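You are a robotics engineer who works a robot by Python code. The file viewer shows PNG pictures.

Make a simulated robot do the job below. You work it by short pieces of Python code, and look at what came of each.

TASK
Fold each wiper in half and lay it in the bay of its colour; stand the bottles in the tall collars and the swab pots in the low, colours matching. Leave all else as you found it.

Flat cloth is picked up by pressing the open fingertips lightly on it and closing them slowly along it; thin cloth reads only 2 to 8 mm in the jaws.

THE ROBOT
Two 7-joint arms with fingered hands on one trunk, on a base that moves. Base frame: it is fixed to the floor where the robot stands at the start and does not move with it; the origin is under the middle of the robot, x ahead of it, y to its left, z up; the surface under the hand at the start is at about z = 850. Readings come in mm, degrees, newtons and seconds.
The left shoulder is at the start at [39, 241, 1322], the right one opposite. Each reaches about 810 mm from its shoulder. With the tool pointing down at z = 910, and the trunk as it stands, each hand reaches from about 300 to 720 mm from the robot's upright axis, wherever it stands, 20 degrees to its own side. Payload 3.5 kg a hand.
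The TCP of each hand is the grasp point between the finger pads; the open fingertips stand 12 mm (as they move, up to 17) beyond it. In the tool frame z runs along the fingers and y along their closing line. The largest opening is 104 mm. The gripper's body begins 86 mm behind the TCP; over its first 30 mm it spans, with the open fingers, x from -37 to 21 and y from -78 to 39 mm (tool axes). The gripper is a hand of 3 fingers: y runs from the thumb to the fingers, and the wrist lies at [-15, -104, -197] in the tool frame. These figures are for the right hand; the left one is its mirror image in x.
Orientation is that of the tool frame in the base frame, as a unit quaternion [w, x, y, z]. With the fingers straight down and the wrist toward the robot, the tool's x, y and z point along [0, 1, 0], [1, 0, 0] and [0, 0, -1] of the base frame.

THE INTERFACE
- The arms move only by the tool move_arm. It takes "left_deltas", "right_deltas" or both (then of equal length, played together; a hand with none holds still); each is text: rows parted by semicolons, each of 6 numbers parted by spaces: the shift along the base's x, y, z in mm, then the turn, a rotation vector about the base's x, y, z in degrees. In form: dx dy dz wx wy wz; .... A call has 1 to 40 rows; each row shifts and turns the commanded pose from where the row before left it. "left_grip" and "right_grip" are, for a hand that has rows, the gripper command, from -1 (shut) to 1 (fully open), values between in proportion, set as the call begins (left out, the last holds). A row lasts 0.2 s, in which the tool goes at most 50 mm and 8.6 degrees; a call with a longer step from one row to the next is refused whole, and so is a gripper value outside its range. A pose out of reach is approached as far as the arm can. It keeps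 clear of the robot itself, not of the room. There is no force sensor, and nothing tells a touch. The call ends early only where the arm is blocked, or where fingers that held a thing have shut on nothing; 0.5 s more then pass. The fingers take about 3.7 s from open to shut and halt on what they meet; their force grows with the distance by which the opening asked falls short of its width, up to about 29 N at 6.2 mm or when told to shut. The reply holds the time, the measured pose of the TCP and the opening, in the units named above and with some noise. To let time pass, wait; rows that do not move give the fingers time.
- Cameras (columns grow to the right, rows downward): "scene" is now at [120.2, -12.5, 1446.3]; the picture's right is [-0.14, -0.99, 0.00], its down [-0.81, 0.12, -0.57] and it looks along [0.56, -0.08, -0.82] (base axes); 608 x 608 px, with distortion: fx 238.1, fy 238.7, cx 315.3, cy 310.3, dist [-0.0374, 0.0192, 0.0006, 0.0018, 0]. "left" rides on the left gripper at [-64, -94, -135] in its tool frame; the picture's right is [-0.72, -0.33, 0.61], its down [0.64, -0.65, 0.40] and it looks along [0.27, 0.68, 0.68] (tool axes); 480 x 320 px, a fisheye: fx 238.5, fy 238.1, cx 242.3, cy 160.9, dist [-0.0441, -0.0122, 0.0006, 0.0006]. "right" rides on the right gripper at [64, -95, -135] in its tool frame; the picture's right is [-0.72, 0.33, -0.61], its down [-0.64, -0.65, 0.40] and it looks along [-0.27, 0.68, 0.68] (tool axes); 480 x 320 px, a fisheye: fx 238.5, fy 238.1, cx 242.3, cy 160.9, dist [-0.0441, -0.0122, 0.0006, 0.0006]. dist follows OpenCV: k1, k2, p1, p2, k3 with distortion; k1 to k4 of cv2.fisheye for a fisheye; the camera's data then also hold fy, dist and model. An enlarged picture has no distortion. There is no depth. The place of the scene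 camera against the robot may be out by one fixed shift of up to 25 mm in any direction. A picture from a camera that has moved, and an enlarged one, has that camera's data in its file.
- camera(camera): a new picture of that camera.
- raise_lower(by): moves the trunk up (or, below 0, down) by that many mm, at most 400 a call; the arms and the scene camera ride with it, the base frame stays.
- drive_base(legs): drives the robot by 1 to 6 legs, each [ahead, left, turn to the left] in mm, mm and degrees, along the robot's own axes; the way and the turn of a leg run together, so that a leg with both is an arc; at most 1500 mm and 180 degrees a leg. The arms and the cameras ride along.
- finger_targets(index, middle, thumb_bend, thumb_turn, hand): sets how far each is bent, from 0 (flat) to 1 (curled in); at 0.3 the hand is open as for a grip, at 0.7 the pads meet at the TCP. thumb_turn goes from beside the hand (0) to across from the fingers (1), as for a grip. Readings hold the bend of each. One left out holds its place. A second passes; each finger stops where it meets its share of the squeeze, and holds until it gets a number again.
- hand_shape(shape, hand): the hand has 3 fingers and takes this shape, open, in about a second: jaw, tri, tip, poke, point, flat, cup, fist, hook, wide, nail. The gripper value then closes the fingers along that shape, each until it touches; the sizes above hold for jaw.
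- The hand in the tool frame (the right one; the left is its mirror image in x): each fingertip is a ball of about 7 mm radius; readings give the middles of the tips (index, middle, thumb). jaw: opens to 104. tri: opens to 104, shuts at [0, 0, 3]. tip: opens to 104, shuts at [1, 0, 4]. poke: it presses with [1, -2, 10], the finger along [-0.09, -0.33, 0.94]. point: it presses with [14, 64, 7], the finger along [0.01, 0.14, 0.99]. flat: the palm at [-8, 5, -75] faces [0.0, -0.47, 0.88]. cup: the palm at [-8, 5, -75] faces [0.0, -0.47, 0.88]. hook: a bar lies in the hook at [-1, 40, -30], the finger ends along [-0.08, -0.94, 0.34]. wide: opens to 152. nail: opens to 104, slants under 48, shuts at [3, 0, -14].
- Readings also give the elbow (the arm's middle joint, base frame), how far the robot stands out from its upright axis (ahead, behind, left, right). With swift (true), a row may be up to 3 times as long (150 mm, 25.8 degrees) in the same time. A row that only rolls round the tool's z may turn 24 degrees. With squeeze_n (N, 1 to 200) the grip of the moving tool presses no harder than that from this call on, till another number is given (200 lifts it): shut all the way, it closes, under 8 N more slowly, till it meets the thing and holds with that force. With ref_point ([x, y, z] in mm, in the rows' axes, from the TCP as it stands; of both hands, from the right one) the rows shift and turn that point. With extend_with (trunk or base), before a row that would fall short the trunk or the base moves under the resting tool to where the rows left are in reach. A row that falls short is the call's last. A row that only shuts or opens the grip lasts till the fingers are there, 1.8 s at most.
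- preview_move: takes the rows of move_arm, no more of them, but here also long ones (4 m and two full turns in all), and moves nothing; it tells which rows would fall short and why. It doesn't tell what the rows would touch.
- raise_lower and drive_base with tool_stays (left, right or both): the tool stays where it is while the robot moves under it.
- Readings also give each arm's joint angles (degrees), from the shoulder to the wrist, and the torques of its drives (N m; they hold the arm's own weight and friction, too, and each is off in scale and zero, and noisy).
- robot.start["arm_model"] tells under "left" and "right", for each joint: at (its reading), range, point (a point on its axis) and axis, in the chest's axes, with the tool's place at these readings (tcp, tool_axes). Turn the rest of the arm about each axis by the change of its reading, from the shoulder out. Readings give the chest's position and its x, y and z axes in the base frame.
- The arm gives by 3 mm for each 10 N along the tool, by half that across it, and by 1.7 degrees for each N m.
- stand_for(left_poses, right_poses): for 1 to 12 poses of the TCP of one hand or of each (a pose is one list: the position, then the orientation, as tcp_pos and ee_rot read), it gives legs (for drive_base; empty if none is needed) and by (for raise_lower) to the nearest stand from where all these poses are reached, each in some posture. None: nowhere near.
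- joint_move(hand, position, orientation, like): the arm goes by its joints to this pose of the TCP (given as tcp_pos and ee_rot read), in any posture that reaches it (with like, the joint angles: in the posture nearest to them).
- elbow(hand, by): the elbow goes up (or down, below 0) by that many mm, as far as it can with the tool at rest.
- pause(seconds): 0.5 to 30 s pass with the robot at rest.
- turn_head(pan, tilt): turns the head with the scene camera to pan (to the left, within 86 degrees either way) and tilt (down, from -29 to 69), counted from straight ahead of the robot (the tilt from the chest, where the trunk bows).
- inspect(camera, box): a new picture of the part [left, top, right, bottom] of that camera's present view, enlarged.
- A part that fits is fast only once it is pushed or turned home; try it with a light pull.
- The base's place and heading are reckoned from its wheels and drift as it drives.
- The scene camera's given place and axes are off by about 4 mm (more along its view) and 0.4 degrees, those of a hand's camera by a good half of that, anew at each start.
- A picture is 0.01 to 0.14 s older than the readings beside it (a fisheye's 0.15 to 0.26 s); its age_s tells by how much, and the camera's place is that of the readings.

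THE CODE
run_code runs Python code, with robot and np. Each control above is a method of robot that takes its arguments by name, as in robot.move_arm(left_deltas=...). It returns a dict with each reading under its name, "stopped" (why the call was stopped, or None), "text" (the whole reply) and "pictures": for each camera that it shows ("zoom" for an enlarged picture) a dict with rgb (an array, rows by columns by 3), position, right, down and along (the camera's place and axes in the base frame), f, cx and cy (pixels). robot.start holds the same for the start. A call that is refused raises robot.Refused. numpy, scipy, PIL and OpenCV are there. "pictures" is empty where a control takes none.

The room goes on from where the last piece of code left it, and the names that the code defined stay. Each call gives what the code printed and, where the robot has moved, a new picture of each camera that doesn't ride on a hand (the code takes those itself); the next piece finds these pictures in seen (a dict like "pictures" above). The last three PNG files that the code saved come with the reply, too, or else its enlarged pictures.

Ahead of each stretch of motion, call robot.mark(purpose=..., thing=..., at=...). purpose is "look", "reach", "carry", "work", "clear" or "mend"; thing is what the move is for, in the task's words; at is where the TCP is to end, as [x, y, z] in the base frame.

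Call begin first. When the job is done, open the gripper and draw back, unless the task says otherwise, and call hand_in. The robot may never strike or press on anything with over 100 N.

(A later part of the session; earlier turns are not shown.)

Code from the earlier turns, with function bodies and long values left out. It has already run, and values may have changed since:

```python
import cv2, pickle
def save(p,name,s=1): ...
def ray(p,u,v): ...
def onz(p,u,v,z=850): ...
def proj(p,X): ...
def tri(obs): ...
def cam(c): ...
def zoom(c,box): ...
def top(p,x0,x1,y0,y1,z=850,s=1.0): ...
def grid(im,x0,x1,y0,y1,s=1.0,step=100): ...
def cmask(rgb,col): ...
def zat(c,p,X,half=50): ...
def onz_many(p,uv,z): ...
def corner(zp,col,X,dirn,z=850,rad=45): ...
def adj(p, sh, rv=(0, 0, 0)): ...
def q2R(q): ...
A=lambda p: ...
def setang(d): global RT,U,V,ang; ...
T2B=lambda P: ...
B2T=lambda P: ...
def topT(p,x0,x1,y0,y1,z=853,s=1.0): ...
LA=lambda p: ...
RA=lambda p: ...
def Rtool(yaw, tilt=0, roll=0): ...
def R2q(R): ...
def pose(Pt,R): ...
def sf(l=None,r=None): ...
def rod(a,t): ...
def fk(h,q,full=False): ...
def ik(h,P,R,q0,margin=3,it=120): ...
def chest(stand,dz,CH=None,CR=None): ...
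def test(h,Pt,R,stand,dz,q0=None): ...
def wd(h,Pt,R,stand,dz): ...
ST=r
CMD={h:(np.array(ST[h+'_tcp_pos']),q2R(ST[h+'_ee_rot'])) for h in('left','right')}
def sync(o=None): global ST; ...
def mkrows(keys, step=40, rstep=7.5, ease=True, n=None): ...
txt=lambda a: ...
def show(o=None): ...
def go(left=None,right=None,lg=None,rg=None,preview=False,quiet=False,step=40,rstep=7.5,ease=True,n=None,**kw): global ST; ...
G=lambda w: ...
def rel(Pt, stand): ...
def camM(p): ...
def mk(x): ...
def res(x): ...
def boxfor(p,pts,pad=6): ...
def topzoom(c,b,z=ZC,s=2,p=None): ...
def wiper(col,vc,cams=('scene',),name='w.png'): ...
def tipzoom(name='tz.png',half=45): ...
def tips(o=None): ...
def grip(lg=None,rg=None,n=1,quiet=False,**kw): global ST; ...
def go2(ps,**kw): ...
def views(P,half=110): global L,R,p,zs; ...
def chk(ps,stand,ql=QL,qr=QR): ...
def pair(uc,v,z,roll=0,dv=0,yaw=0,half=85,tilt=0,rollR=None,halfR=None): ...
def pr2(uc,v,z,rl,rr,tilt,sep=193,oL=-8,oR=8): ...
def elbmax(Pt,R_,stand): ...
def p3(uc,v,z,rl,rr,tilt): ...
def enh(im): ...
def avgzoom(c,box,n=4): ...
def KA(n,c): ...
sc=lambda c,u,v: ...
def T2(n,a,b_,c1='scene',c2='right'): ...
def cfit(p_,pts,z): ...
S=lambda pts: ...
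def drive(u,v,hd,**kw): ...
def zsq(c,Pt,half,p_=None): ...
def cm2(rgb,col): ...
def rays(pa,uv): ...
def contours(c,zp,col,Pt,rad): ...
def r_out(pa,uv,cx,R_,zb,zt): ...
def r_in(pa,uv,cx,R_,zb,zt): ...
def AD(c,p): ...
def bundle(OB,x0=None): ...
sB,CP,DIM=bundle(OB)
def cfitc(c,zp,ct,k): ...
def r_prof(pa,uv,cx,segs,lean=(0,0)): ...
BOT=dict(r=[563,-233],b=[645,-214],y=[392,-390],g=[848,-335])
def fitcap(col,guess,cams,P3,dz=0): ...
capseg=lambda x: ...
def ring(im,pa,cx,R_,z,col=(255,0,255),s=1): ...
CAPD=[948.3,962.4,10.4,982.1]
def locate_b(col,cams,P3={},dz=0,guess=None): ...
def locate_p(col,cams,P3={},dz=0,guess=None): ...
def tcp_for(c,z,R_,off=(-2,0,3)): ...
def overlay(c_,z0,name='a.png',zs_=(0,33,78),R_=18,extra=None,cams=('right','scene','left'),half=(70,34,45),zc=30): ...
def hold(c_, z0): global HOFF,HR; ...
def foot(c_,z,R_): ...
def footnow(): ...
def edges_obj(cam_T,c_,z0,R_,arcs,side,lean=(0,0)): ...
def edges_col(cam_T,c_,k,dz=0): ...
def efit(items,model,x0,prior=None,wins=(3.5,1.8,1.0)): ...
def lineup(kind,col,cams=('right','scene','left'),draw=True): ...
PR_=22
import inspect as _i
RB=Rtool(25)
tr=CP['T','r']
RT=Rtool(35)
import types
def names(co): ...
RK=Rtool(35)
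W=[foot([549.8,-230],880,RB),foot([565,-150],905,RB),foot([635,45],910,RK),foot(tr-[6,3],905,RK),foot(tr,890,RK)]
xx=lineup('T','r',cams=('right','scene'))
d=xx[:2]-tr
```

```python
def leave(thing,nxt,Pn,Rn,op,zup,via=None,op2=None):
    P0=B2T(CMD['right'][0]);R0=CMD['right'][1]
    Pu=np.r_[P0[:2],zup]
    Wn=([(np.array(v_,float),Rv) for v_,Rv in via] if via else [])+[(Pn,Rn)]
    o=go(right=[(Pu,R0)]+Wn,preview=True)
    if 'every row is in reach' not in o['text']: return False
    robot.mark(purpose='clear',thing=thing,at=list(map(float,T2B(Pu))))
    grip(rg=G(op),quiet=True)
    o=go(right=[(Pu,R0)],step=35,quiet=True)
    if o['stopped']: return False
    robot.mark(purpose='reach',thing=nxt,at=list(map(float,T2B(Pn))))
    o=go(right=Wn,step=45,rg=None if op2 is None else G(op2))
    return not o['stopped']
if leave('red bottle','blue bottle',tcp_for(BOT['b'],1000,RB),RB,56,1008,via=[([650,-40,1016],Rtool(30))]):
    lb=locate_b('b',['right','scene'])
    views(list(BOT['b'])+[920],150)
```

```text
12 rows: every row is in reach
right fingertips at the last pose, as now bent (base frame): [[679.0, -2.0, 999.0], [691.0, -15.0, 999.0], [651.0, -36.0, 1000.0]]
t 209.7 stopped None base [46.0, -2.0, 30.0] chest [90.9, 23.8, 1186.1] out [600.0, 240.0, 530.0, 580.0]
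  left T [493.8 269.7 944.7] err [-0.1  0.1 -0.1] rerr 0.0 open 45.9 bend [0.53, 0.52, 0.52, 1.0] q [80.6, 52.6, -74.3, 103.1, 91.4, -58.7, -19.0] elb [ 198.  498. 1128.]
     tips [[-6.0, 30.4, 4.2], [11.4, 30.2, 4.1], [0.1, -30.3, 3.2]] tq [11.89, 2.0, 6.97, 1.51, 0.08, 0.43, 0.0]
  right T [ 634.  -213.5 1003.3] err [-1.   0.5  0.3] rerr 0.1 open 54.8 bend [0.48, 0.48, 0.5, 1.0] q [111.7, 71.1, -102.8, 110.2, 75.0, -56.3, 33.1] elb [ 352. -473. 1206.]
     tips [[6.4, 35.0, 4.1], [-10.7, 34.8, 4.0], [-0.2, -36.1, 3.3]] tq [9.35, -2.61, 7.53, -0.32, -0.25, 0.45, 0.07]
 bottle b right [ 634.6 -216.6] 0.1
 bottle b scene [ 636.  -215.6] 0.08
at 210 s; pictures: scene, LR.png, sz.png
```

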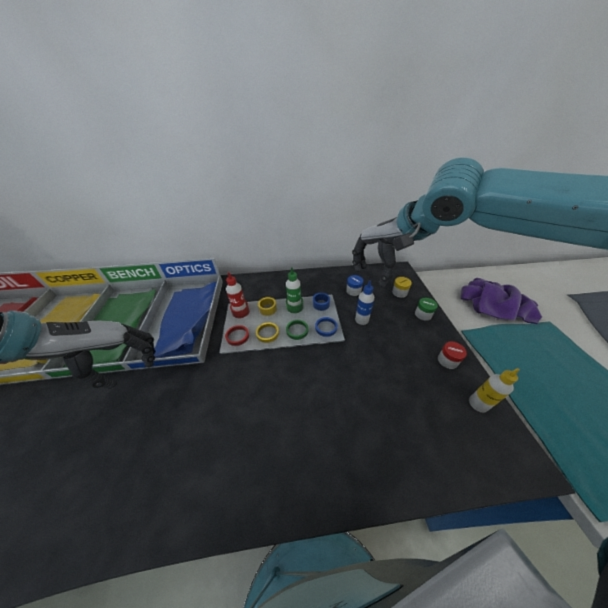

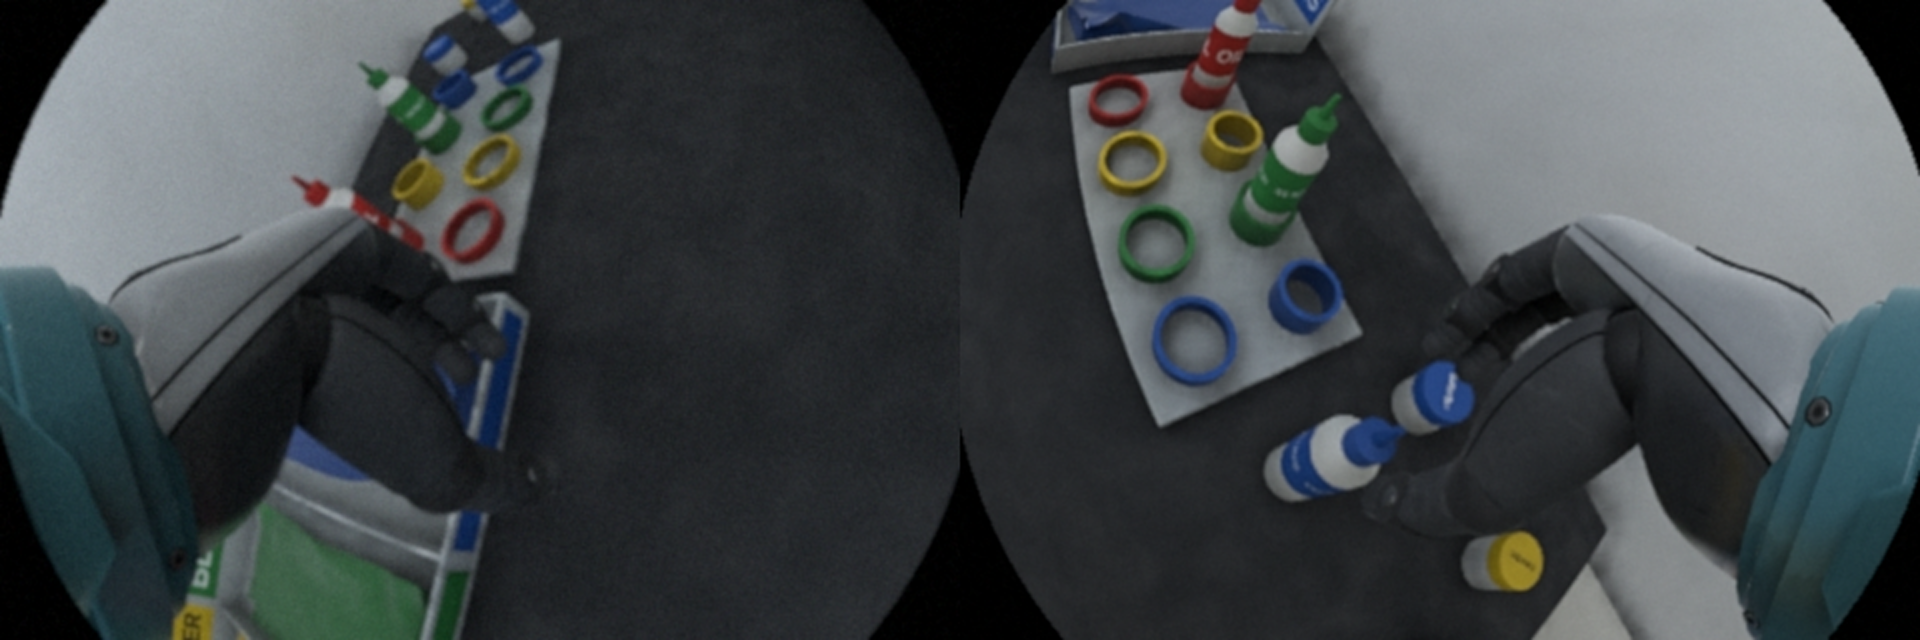

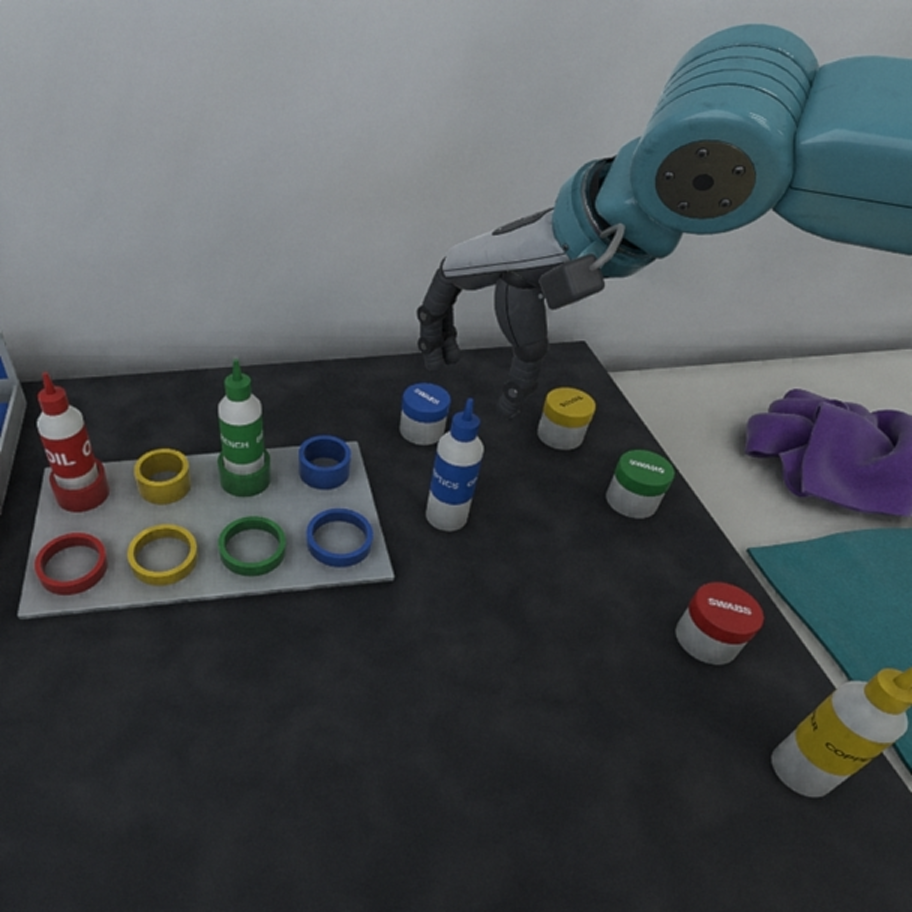

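```python
cb=lb['right']*.6+lb['scene']*.4
Pg=tcp_for(cb,922,RB,off=(-2.6,-1.3,3))
robot.mark(purpose='reach',thing='blue bottle',at=list(map(float,T2B(Pg))))
go(right=[(Pg,RB)],step=28,quiet=True)
o=grip(rg=-1,n=1,squeeze_n=14)
lb2=locate_b('b',['scene','right'])
if 24<o['right_opening']<36 if 'right_opening' in o else True:
    hold(cb+.4*(lb2['scene']-lb['scene']),852)
    tb=CP['T','b']
    W=[foot(cb+[1,1],885,RB),foot(cb*.5+tb*.5,903,RB),foot(tb-[3,4],901,RB),foot(tb,890,RB)]
    o=go(right=W,preview=True)
    if 'every row is in reach' in o['text']:
        robot.mark(purpose='carry',thing='blue bottle',at=list(map(float,T2B(foot(tb,856,RB)[0]))))
        go(right=W,step=30)
        xx=lineup('T','b');print(footnow(),tb)
```

```text
t 212.7 stopped None base [46.0, -2.0, 30.0] chest [91.3, 24.0, 1184.9] out [590.0, 240.0, 540.0, 580.0]
  left T [493.9 269.6 944.8] err [0. 0. 0.] rerr 0.0 open 45.9 bend [0.53, 0.52, 0.52, 1.0] q [80.8, 52.6, -74.2, 103.2, 91.4, -58.9, -18.9] elb [ 198.  498. 1128.]
     tips [[-6.0, 30.4, 4.2], [11.4, 30.2, 4.1], [0.1, -30.3, 3.2]] tq [11.2, 2.15, 7.02, 1.54, 0.14, 0.42, 0.01]
  right T [ 634.2 -212.5  924.8] err [-1.   0.8 -0.2] rerr 0.3 open 28.1 bend [0.61, 0.6, 0.57, 1.0] q [104.8, 69.7, -109.3, 109.1, 64.8, -45.7, 39.4] elb [ 360. -468. 1187.]
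     tips [[5.3, 17.9, 3.6], [-9.9, 19.9, 4.2], [-0.4, -24.4, 3.1]] tq [9.89, -1.17, 7.33, 0.02, -0.13, 0.48, -0.01]
 bottle b scene [ 635.1 -216.6] 0.2
 bottle b right [ 633.9 -217.6] 0.12
6 rows: every row is in reach
right fingertips at the last pose, as now bent (base frame): [[713.0, 113.0, 959.0], [726.0, 102.0, 959.0], [686.0, 81.0, 960.0]]
t 214.5 stopped None base [46.0, -2.0, 30.0] chest [91.4, 23.9, 1184.8] out [680.0, 240.0, 530.0, 520.0]
  left T [494.  269.4 944.9] err [ 0.1 -0.2  0.1] rerr 0.0 open 45.9 bend [0.53, 0.52, 0.52, 1.0] q [80.8, 52.6, -74.2, 103.2, 91.4, -58.9, -18.8] elb [ 198.  498. 1128.]
     tips [[-6.0, 30.4, 4.2], [11.4, 30.2, 4.1], [0.1, -30.3, 3.2]] tq [11.54, 2.8, 7.1, 1.68, 0.12, 0.44, -0.02]
  right T [ 702.2 -111.7  962.8] err [-0.4  0.7 -0. ] rerr 0.3 open 27.8 bend [0.61, 0.6, 0.57, 1.0] q [105.8, 47.5, -104.9, 90.3, 72.0, -50.2, 40.3] elb [ 434. -378. 1204.]
     tips [[5.3, 17.9, 3.6], [-9.9, 19.9, 4.2], [-0.4, -24.4, 3.1]] tq [13.69, -0.41, 7.58, -0.14, -0.31, 0.69, 0.06]
  right collar seen off by [ 0.1 -0.4  8.2] fit 0.18 73
  scene collar seen off by [ 1.3 -0.3 -1.4] fit 0.15 101
  left collar seen off by [ 2.7 -3.9 -1.7] fit 0.25 100
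  foot - collar [-3.   1.7] z 894.5 (reckoned 890.0) lean deg [-0.5 -0.6] fit 0.15 171
[ 702.73968469 -115.86526141  890.        ] [ 703.46096919 -116.43319045]
at 215 s; pictures: scene, a.png
```

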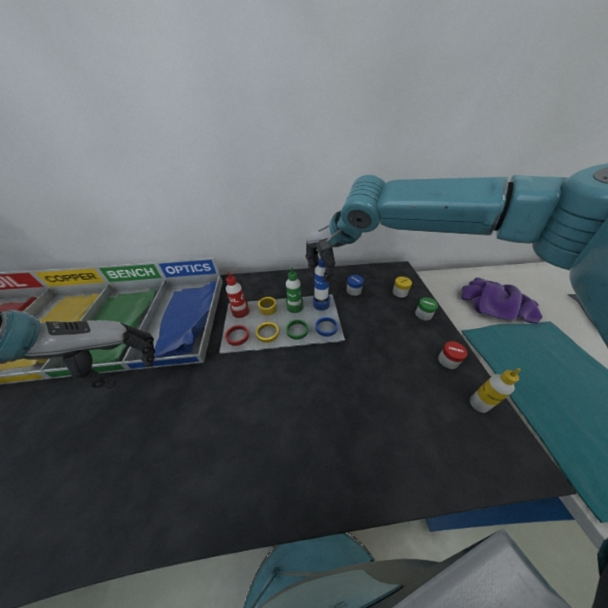

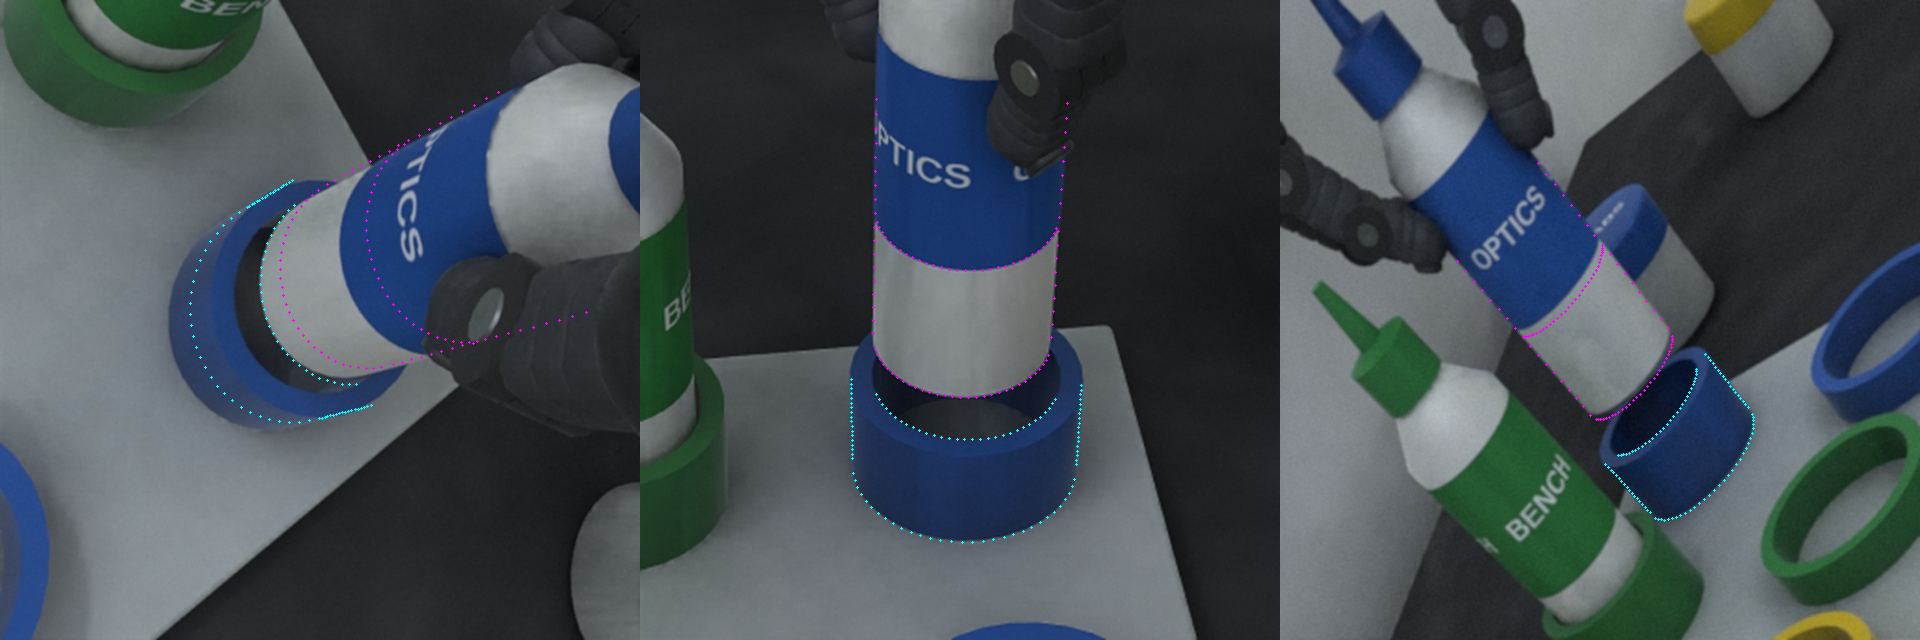

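```python
D0={'right':np.array([-1.3,-1.5,-1.1]),'scene':np.array([.6,0,-.8]),'left':np.array([2.7,-3.9,-1.7])}
def lineup(kind,col,cams=('right','scene','left')):
    f0=footnow();tg=CP[kind,col];Z={}
    R_,arcs,side=(18,[0,33],(1,60)) if kind=='T' else (PR_,[0],(1,24))
    for c,hf in zip(('right','scene','left'),(55,24,34)):
        if c not in cams: continue
        zp=zsq(c,list(f0[:2])+[f0[2]+5],hf)
        if zp is not None: Z[c]=(AD(c,zp),cv2.GaussianBlur(zp['rgb'].astype(np.float32),(0,0),1.3),zp)
    items=[]
    for c,(pa,img,zp) in Z.items():
        x0=np.r_[tg,0]+D0[c];best=None
        for wins in ((1.8,1.2,1),(3,1.5,1)):
            x,m,n=efit([(pa,img)],lambda cT,x:edges_col(cT,x[:2],kind,x[2]),x0,prior=lambda x:(x-x0)*.25,wins=wins)
            sc=m*100/max(n,1)+.03*np.linalg.norm(x-x0)
            if best is None or sc<best[0]: best=(sc,x,m,n)
        _,x,m,n=best
        d=x-[*tg,0];print(' ',c,'collar seen off by',d.round(1),'fit %.2f'%m,n)
        items.append((adj(pa,-T2B(d)),img))
    f1=f0+[0,0,2]
    x,m,n=efit(items,lambda cT,x:edges_obj(cT,x[:2],x[2],R_,arcs,side,x[3:5]),[*f1,0,0],prior=lambda x:np.r_[(x[:3]-f1)*.15,x[3:5]*30])
    print('  foot - collar',(x[:2]-tg).round(1),'z %.1f (reckoned %.1f)'%(x[2],f0[2]),'lean deg',np.degrees(x[3:5]).round(1),'fit %.2f'%m,n)
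    ims=[]
    for (pa,img),(c,(_,_,zp)) in zip(items,Z.items()):
        s_=640/zp['rgb'].shape[0];im=cv2.resize(zp['rgb'],(640,640),interpolation=cv2.INTER_CUBIC);cT=B2T(pa['position'])
        for segs,cl in((edges_obj(cT,x[:2],x[2],R_,arcs,side,x[3:5]),(255,0,255)),(edges_col(cT,tg,kind),(0,255,255))):
            for u,v in proj(pa,T2B(np.vstack(segs))): cv2.circle(im,(int(round((u+.5)*s_-.5)),int(round((v+.5)*s_-.5))),1,cl,-1)
        ims.append(im)
    save(np.hstack(ims),'a.png');return x
xx=lineup('T','b',cams=('right','scene'))
xx3=lineup('T','b')
```

```text
  right collar seen off by [-0.6 -0.3 -2.9] fit 0.10 91
  scene collar seen off by [ 1.5 -0.4 -1.6] fit 0.15 101
  foot - collar [-0.9  0.9] z 892.5 (reckoned 890.0) lean deg [-0.3 -0.4] fit 0.17 186
  right collar seen off by [-0.6 -0.3 -2.8] fit 0.12 91
  scene collar seen off by [ 1.4 -0.3 -1.5] fit 0.15 101
  left collar seen off by [ 3.3 -4.7 -2.1] fit 0.20 90
  foot - collar [-1.1  0.9] z 893.0 (reckoned 890.0) lean deg [-0.7 -0.4] fit 0.22 208
at 215 s; pictures: a.png
```

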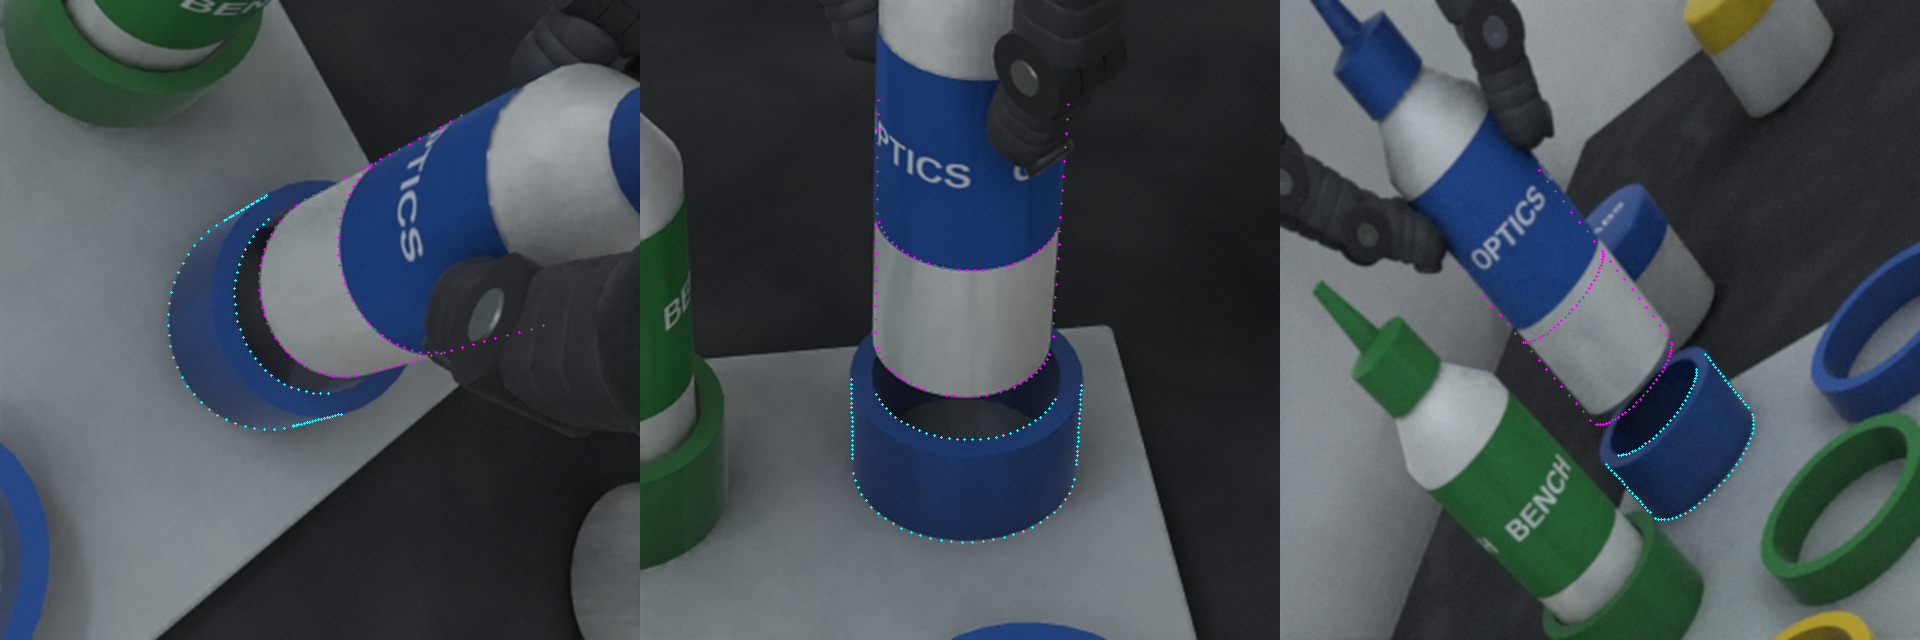

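```python
t2=tb-np.array([-1.5,1.1])
go(right=[foot(t2,883,RB),foot(t2,856.3,RB)],step=8)
print(footnow())
views(list(tb)+[880],70)
print(locate_b('y',['scene']))
for yw in (50,60,75,90):
    RY=Rtool(yw);print(yw);go(right=[(B2T(CMD['right'][0])+[0,0,80],RB),(tcp_for(BOT['y'],1000,RY),RY),(tcp_for(BOT['y'],922,RY),RY)],preview=True)
```

```text
t 215.7 stopped stopped in row 5 (right hand): the held thing left the tool; the commanded pose is now the measured one base [46.0, -2.0, 30.0] chest [91.3, 24.0, 1184.8] out [680.0, 240.0, 540.0, 510.0]
  left T [493.9 269.7 944.7] err [ 0.   0.1 -0.1] rerr 0.0 open 45.9 bend [0.53, 0.52, 0.52, 1.0] q [80.8, 52.6, -74.2, 103.2, 91.4, -58.9, -18.8] elb [ 198.  498. 1128.]
     tips [[-6.0, 30.4, 4.2], [11.4, 30.2, 4.1], [0.1, -30.3, 3.2]] tq [11.39, 2.37, 6.81, 1.82, 0.1, 0.47, 0.01]
  right T [ 703.3 -112.6  937.3] err [-0.8  0.9  8.2] rerr 0.3 open 11.8 bend [0.67, 0.65, 0.65, 1.0] q [102.7, 47.2, -105.3, 89.5, 69.2, -47.6, 41.5] elb [ 435. -377. 1191.]
     tips [[5.7, 11.7, 4.2], [-10.8, 13.7, 4.4], [0.2, -14.7, 3.1]] tq [12.84, -0.67, 7.01, -0.47, -0.25, 0.37, 0.03]
[ 703.83893811 -116.7206221   864.5       ]
 bottle y scene [ 377.8 -383.2] 0.11
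{'scene': array([ 377.78640521, -383.22424672])}
50
19 rows: every row is in reach
right fingertips at the last pose, as now bent (base frame): [[469.0, -246.0, 921.0], [486.0, -249.0, 921.0], [466.0, -269.0, 922.0]]
60
19 rows: every row is in reach
right fingertips at the last pose, as now bent (base frame): [[467.0, -247.0, 921.0], [484.0, -247.0, 921.0], [468.0, -270.0, 922.0]]
75
19 rows: every row is in reach
right fingertips at the last pose, as now bent (base frame): [[464.0, -249.0, 921.0], [481.0, -244.0, 921.0], [471.0, -271.0, 922.0]]
90
19 rows: every row is in reach
right fingertips at the last pose, as now bent (base frame): [[463.0, -251.0, 921.0], [478.0, -243.0, 921.0], [475.0, -271.0, 922.0]]
at 216 s; pictures: scene, LR.png, sz.png
```

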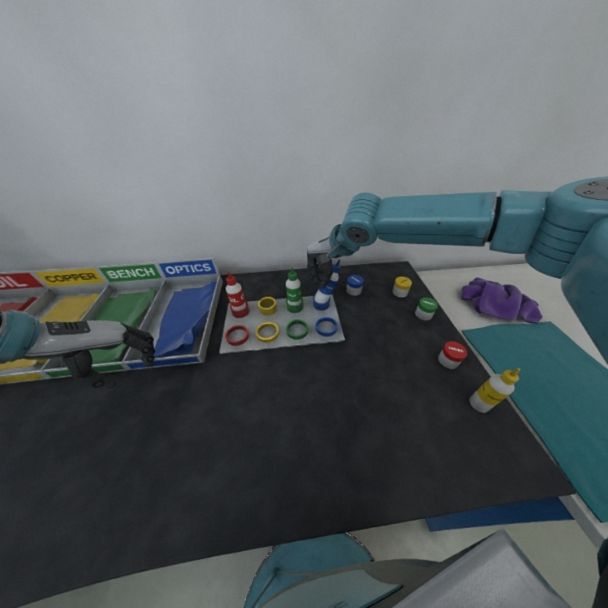

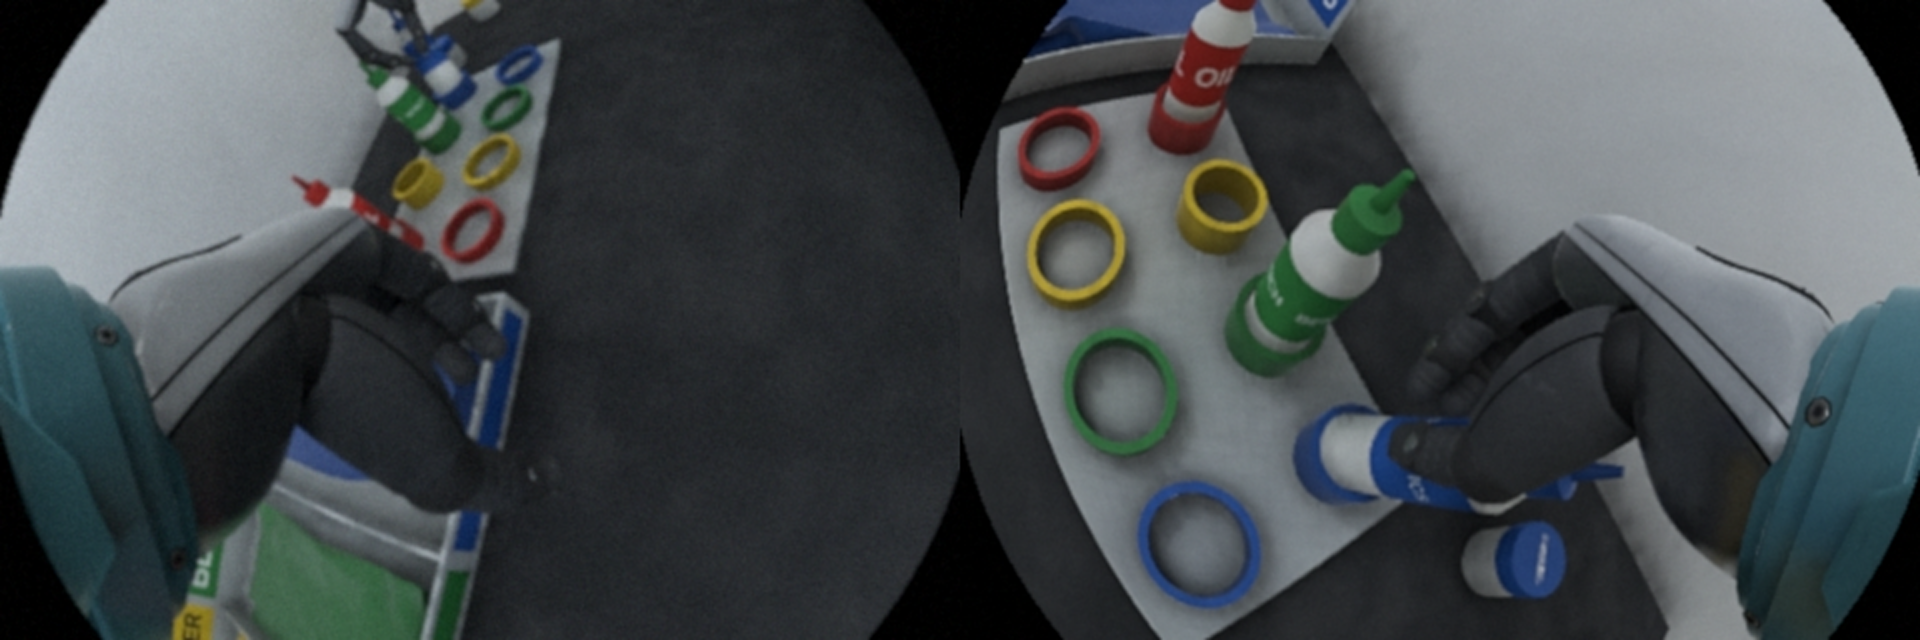

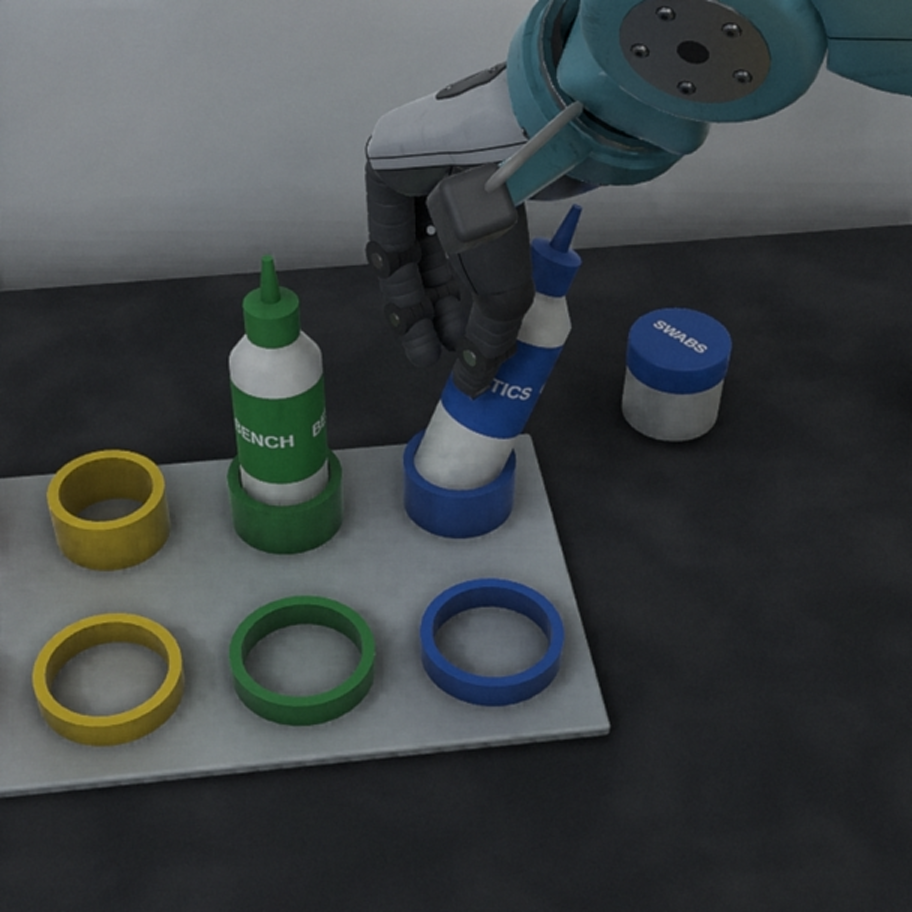

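```python
ims=[];ZP={}
for c,hf in (('right',95),('scene',75),('left',85)):
    zp=zsq(c,[tb[0],tb[1]-15,925],hf);ZP[c]=zp
    ims.append(cv2.resize(zp['rgb'],(660,660),interpolation=cv2.INTER_CUBIC))
save(np.hstack(ims),'a.png')
ims=[]
for c,hf in (('right',45),('scene',30),('left',34)):
    zp=zsq(c,[tb[0],tb[1],885],hf);ZP[c+'2']=zp
    ims.append(cv2.resize(zp['rgb'],(660,660),interpolation=cv2.INTER_CUBIC))
save(np.hstack(ims),'b.png')
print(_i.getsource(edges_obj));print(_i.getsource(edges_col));print(DIM,CAPD)
```

```text
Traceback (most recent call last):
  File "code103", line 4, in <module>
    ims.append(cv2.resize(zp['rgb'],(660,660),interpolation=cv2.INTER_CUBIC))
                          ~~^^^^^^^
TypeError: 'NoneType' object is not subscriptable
at 216 s; pictures: 641_zoom.png, 643_zoom.png
```

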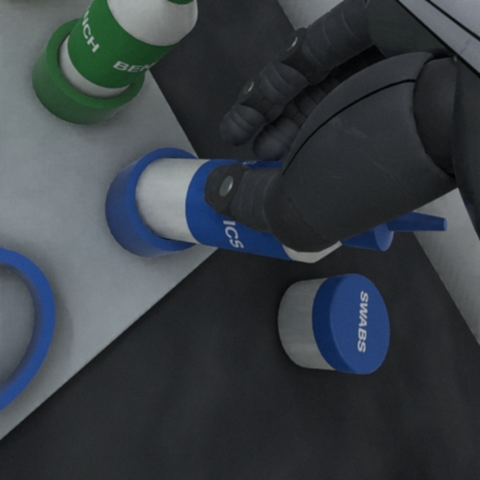

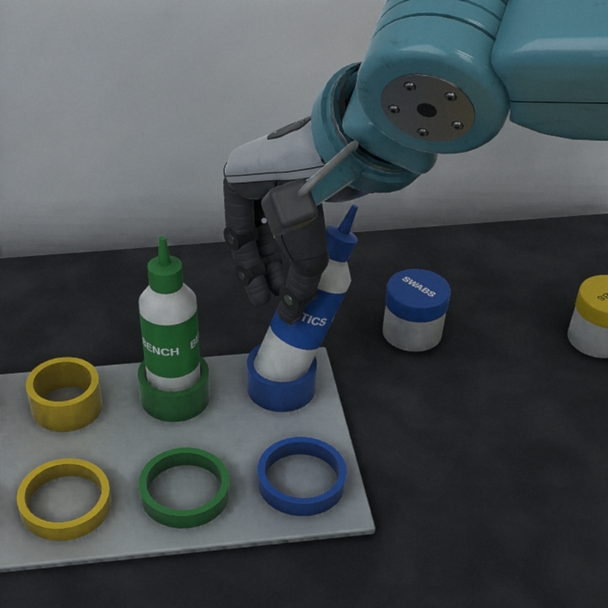

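```python
ims=[]
for c,hf in (('right',45),('scene',30),('left',34)):
    zp=zsq(c,[tb[0],tb[1],885],hf);ZP[c+'2']=zp
    ims.append(cv2.resize(zp['rgb'],(660,660),interpolation=cv2.INTER_CUBIC))
save(np.hstack(ims),'b.png')
ZP['scene3']=zsq('scene',[tb[0]+10,tb[1]-25,945],45)
ZP['left3']=zoom('left',[170,0,260,60])
save(np.hstack([cv2.resize(ZP['scene3']['rgb'],(800,800),interpolation=cv2.INTER_CUBIC),cv2.resize(ZP['left3']['rgb'],(1200,800),interpolation=cv2.INTER_CUBIC)]),'a.png')
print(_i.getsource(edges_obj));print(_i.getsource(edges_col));print(DIM,CAPD)
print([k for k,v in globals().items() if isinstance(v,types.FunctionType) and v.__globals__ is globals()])
```

```text
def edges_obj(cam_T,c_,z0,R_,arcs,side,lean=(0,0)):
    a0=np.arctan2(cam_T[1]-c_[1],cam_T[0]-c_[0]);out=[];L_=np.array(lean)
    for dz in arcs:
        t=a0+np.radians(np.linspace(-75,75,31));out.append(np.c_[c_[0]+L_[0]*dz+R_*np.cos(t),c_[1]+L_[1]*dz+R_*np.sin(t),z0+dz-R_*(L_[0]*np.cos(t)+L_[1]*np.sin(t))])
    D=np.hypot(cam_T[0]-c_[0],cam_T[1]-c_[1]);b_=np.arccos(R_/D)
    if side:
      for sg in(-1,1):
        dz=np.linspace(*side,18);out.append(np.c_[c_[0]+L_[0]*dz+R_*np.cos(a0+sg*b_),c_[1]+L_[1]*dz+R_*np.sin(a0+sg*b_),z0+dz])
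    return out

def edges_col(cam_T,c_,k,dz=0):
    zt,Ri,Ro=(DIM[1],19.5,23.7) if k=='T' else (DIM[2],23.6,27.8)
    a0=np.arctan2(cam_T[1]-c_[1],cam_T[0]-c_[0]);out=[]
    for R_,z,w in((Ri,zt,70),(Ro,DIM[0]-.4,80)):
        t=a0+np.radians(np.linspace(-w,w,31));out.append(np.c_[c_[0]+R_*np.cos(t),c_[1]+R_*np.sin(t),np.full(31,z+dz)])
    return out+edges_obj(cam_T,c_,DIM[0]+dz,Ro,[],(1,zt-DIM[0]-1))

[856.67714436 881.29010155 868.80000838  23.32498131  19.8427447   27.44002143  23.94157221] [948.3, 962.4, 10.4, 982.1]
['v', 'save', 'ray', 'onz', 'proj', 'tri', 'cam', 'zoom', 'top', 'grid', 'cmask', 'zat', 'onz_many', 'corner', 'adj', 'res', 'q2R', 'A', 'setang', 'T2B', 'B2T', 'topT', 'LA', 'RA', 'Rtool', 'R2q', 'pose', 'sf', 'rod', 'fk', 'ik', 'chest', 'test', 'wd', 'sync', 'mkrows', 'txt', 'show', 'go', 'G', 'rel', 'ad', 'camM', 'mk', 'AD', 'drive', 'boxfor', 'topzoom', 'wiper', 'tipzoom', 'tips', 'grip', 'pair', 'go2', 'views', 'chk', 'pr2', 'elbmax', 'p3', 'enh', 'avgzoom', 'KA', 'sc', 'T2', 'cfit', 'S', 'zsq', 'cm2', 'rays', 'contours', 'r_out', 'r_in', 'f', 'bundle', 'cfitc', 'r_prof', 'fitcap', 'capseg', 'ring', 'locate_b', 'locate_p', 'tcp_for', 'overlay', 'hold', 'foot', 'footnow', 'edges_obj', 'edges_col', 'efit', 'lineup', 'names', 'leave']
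at 216 s; pictures: b.png, a.png
```

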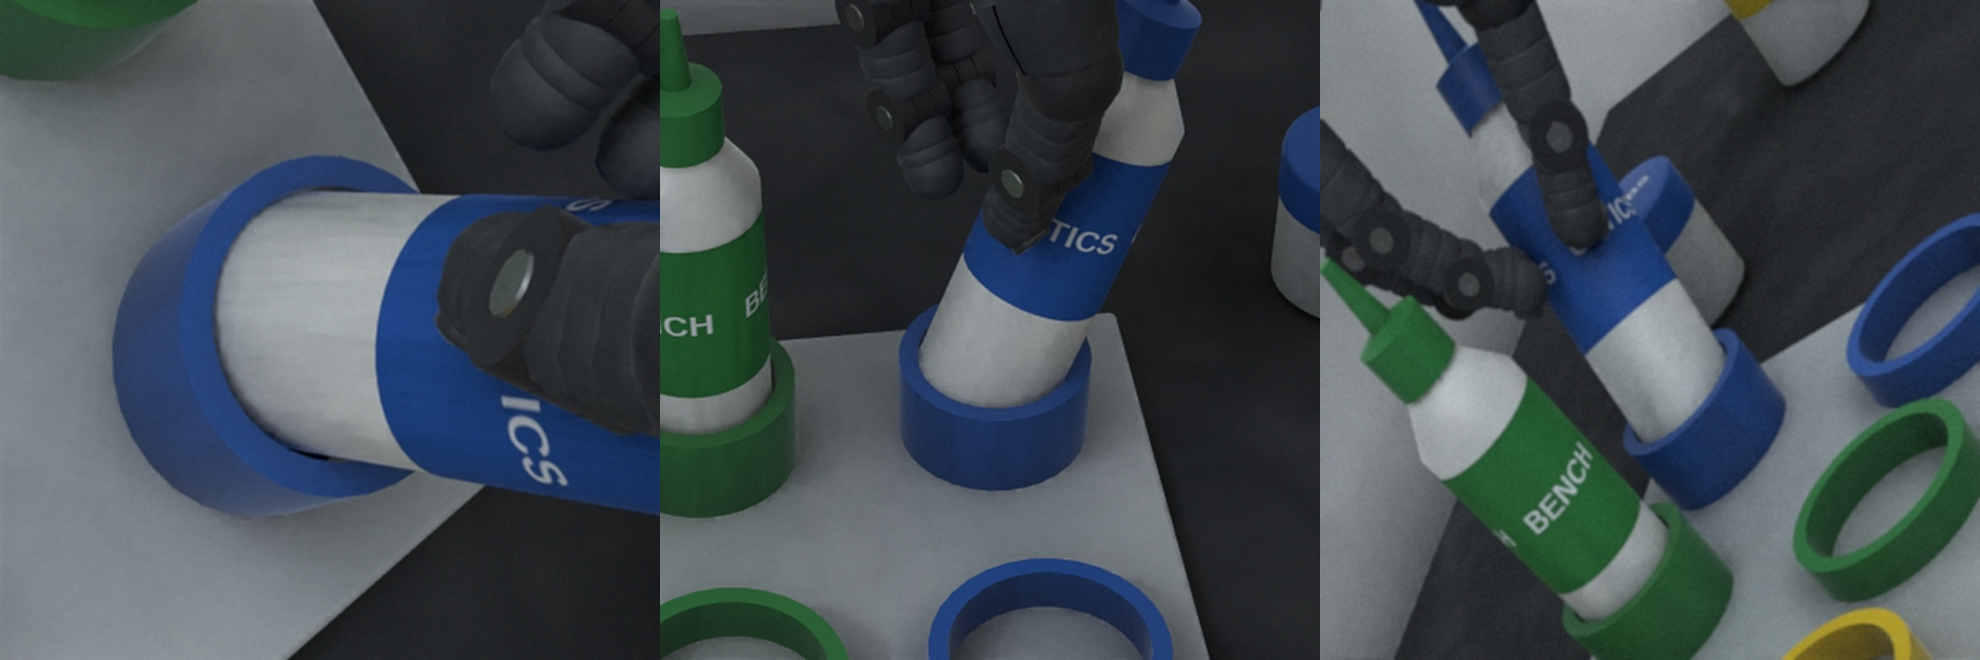

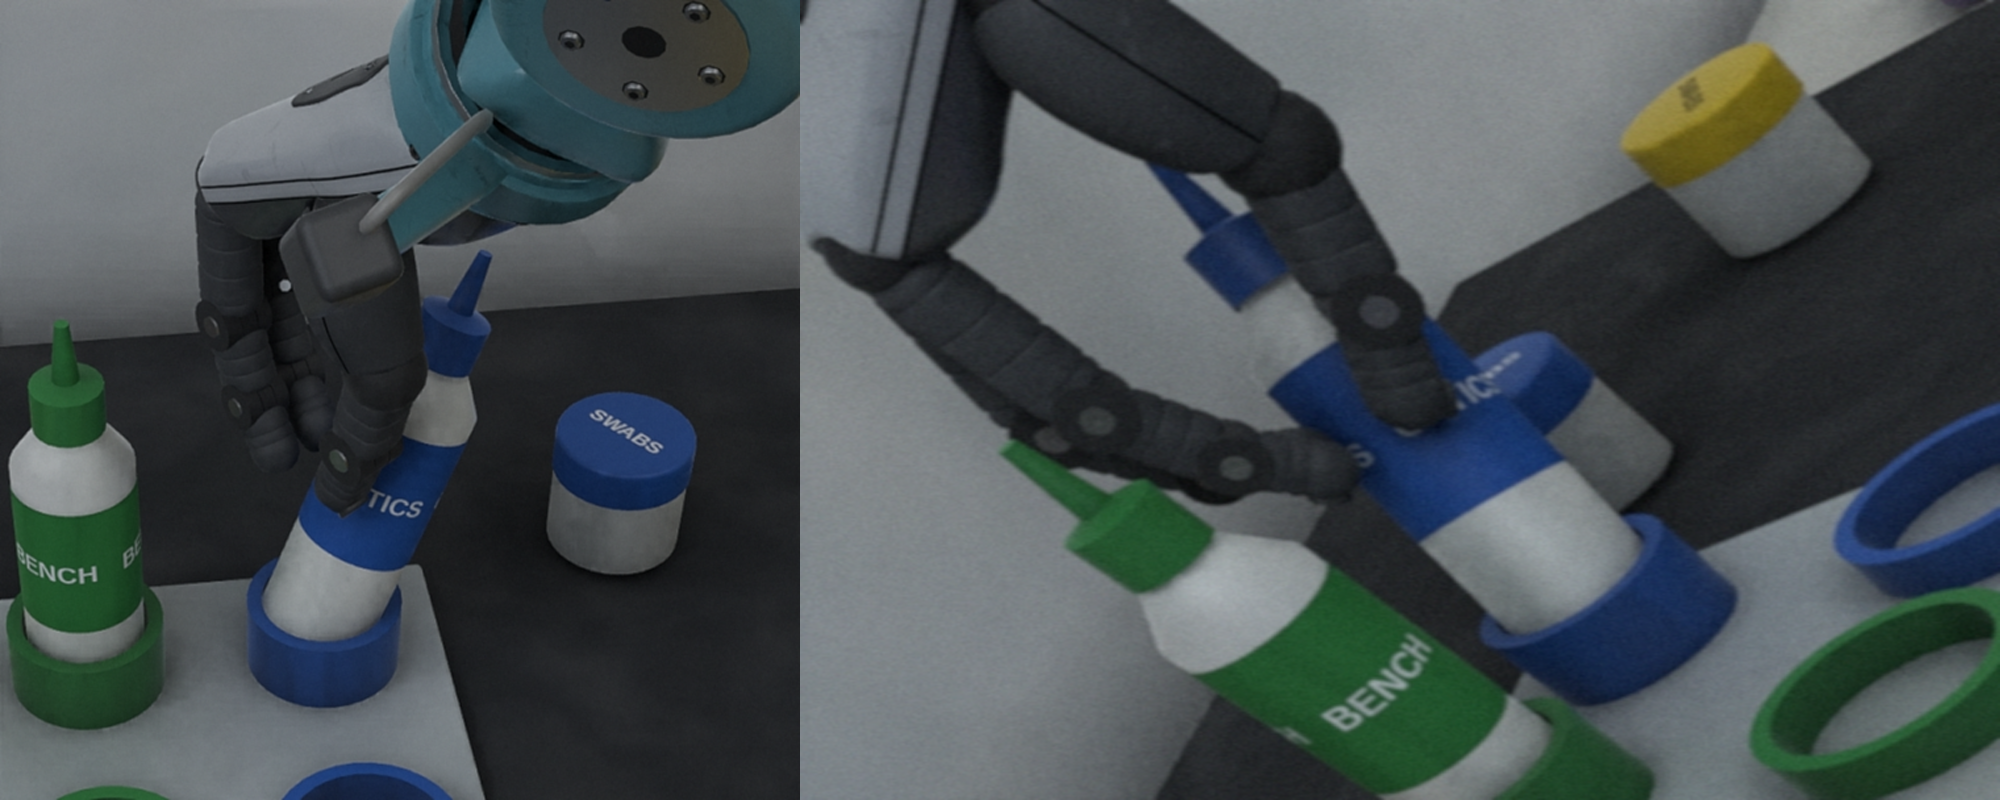

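```python
def cyl_edges(cT,F,ax,arcs,sides):
    ax=ax/np.linalg.norm(ax);w=cT-F;w=w-ax*(w@ax);D=np.linalg.norm(w);e1=w/D;e2=np.cross(ax,e1);out=[]
    for h,R_,wd_ in arcs:
        t=np.radians(np.linspace(-wd_,wd_,25));out.append(F+ax*h+R_*(np.cos(t)[:,None]*e1+np.sin(t)[:,None]*e2))
    for h0,h1,R_ in sides:
        b_=np.arccos(R_/D)
        for sg in (-1,1): out.append(F+np.linspace(h0,h1,14)[:,None]*ax+R_*(np.cos(b_)*e1+sg*np.sin(b_)*e2))
    return out
s3=ZP['scene3'];k=s3['rgb'].shape[0]/800
r0=ZP['right']
pa_s=AD('scene',s3);pa_r=AD('right',r0)
def ray3(p,uv):
    d=p['along']+np.array(p['right'])*(uv[0]-p['cx'])/p['f']+np.array(p['down'])*(uv[1]-p['cy'])/p['f'];return np.array(p['position']),d/np.linalg.norm(d)
def tri3(L_):
    A_=np.zeros((3,3));b_=np.zeros(3)
    for o_,d in L_: M=np.eye(3)-np.outer(d,d);A_+=M;b_+=M@o_
    P=np.linalg.solve(A_,b_);return B2T(P),[round(float(np.linalg.norm(np.cross(P-o_,d))),2) for o_,d in L_]
for p_ in (pa_s,pa_r):
    for kk in ('along','right','down','position'): p_[kk]=np.array(p_[kk])
tip,e=tri3([ray3(pa_s,np.array([486,254])*k),ray3(pa_r,[444,224])]);print(tip,e,r0['rgb'].shape)
F0=np.array([tb[0]+1,tb[1]+1,873]);ax0=tip-F0;print(np.linalg.norm(ax0),ax0/np.linalg.norm(ax0))
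```

```text
[ 714.98581214 -161.70828061  992.27206373] [0.37, 0.37] (480, 480, 3)
128.36659018089975 [ 0.08199052 -0.3604917   0.92915192]
at 216 s; pictures: none, as the robot has not moved
```

```python
def axv(x): return np.array([x[3],x[4],np.sqrt(1-x[3]**2-x[4]**2)])
def fit_tilt(keys,x0,tip=None,sides=[(14,60,18)],arcs=[(33,18,70)]):
    items=[];Zs=[]
    for c,zp in keys:
        pa=AD(c,zp)
        if c=='left': pa=adj(pa,-T2B([3,-4.3,-1]))
        items.append((pa,cv2.GaussianBlur(zp['rgb'].astype(np.float32),(0,0),1.3)));Zs.append(zp)
    md=lambda cT,x:cyl_edges(cT,x[:3],axv(x),arcs,sides)
    x,m,n=efit(items,md,x0,prior=(lambda x:(x[:3]+axv(x)*130.1-tip)*2) if tip is not None else (lambda x:(x-x0)*[.1,.1,.1,5,5]))
    ims=[]
    for (pa,img),zp in zip(items,Zs):
        s_=640/zp['rgb'].shape[0];im=cv2.resize(zp['rgb'],(640,640),interpolation=cv2.INTER_CUBIC);cT=B2T(pa['position'])
        for u,v_ in proj(pa,T2B(np.vstack(cyl_edges(cT,x[:3],axv(x),arcs+[(0,18,180),(110.4,10.4,180),(130,2,180)],[(0,85,18)])))): cv2.circle(im,(int(round((u+.5)*s_-.5)),int(round((v_+.5)*s_-.5))),1,(255,0,255),-1)
        ims.append(im)
    save(np.hstack(ims),'a.png');print(x.round(3),m,n,'tilt',np.degrees(np.arccos(axv(x)[2])));return x
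a_=ax0/np.linalg.norm(ax0)
xb=fit_tilt([(c,ZP[c+'2']) for c in('right','scene','left')],np.r_[tip-a_*130.1,a_[:2]],tip)
ax=axv(xb);F=xb[:3]
e=np.array([0,0,1.])-ax*ax[2];e/=np.linalg.norm(e);print('highest foot edge',F+18*e,'from collar',np.linalg.norm((F+18*e)[:2]-tb))
Rn=q2R(ST['right_ee_rot']);Pn=np.array(ST['right_tcp_pos'])
for h in (40,60,70,85,96,110,130): print(h,(Rn.T@(T2B(F+ax*h)-Pn)).round(1))
tips()
```

```text
[ 703.223 -113.422  872.17     0.091   -0.371] 0.17973249441913242 120 tilt 22.481495176293716
highest foot edge [699.25286217 -97.27039639 879.05301205] from collar 19.619399604628114
40 [-15.8  -3.2  28.2]
60 [-23.3  -4.8   9.7]
70 [-27.   -5.6   0.5]
85 [-32.6  -6.7 -13.4]
96 [-36.8  -7.6 -23.5]
110 [-42.   -8.7 -36.5]
130 [-49.5 -10.3 -55. ]
left [[508.2, 242.2, 940.4], [521.6, 253.3, 940.5], [475.0, 293.4, 941.6]] rot err tool [0. 0. 0.]
right [[711.4, -102.5, 933.0], [720.2, -116.6, 932.8], [689.8, -118.6, 934.3]] rot err tool [0. 0. 0.]
at 216 s; pictures: a.png
```

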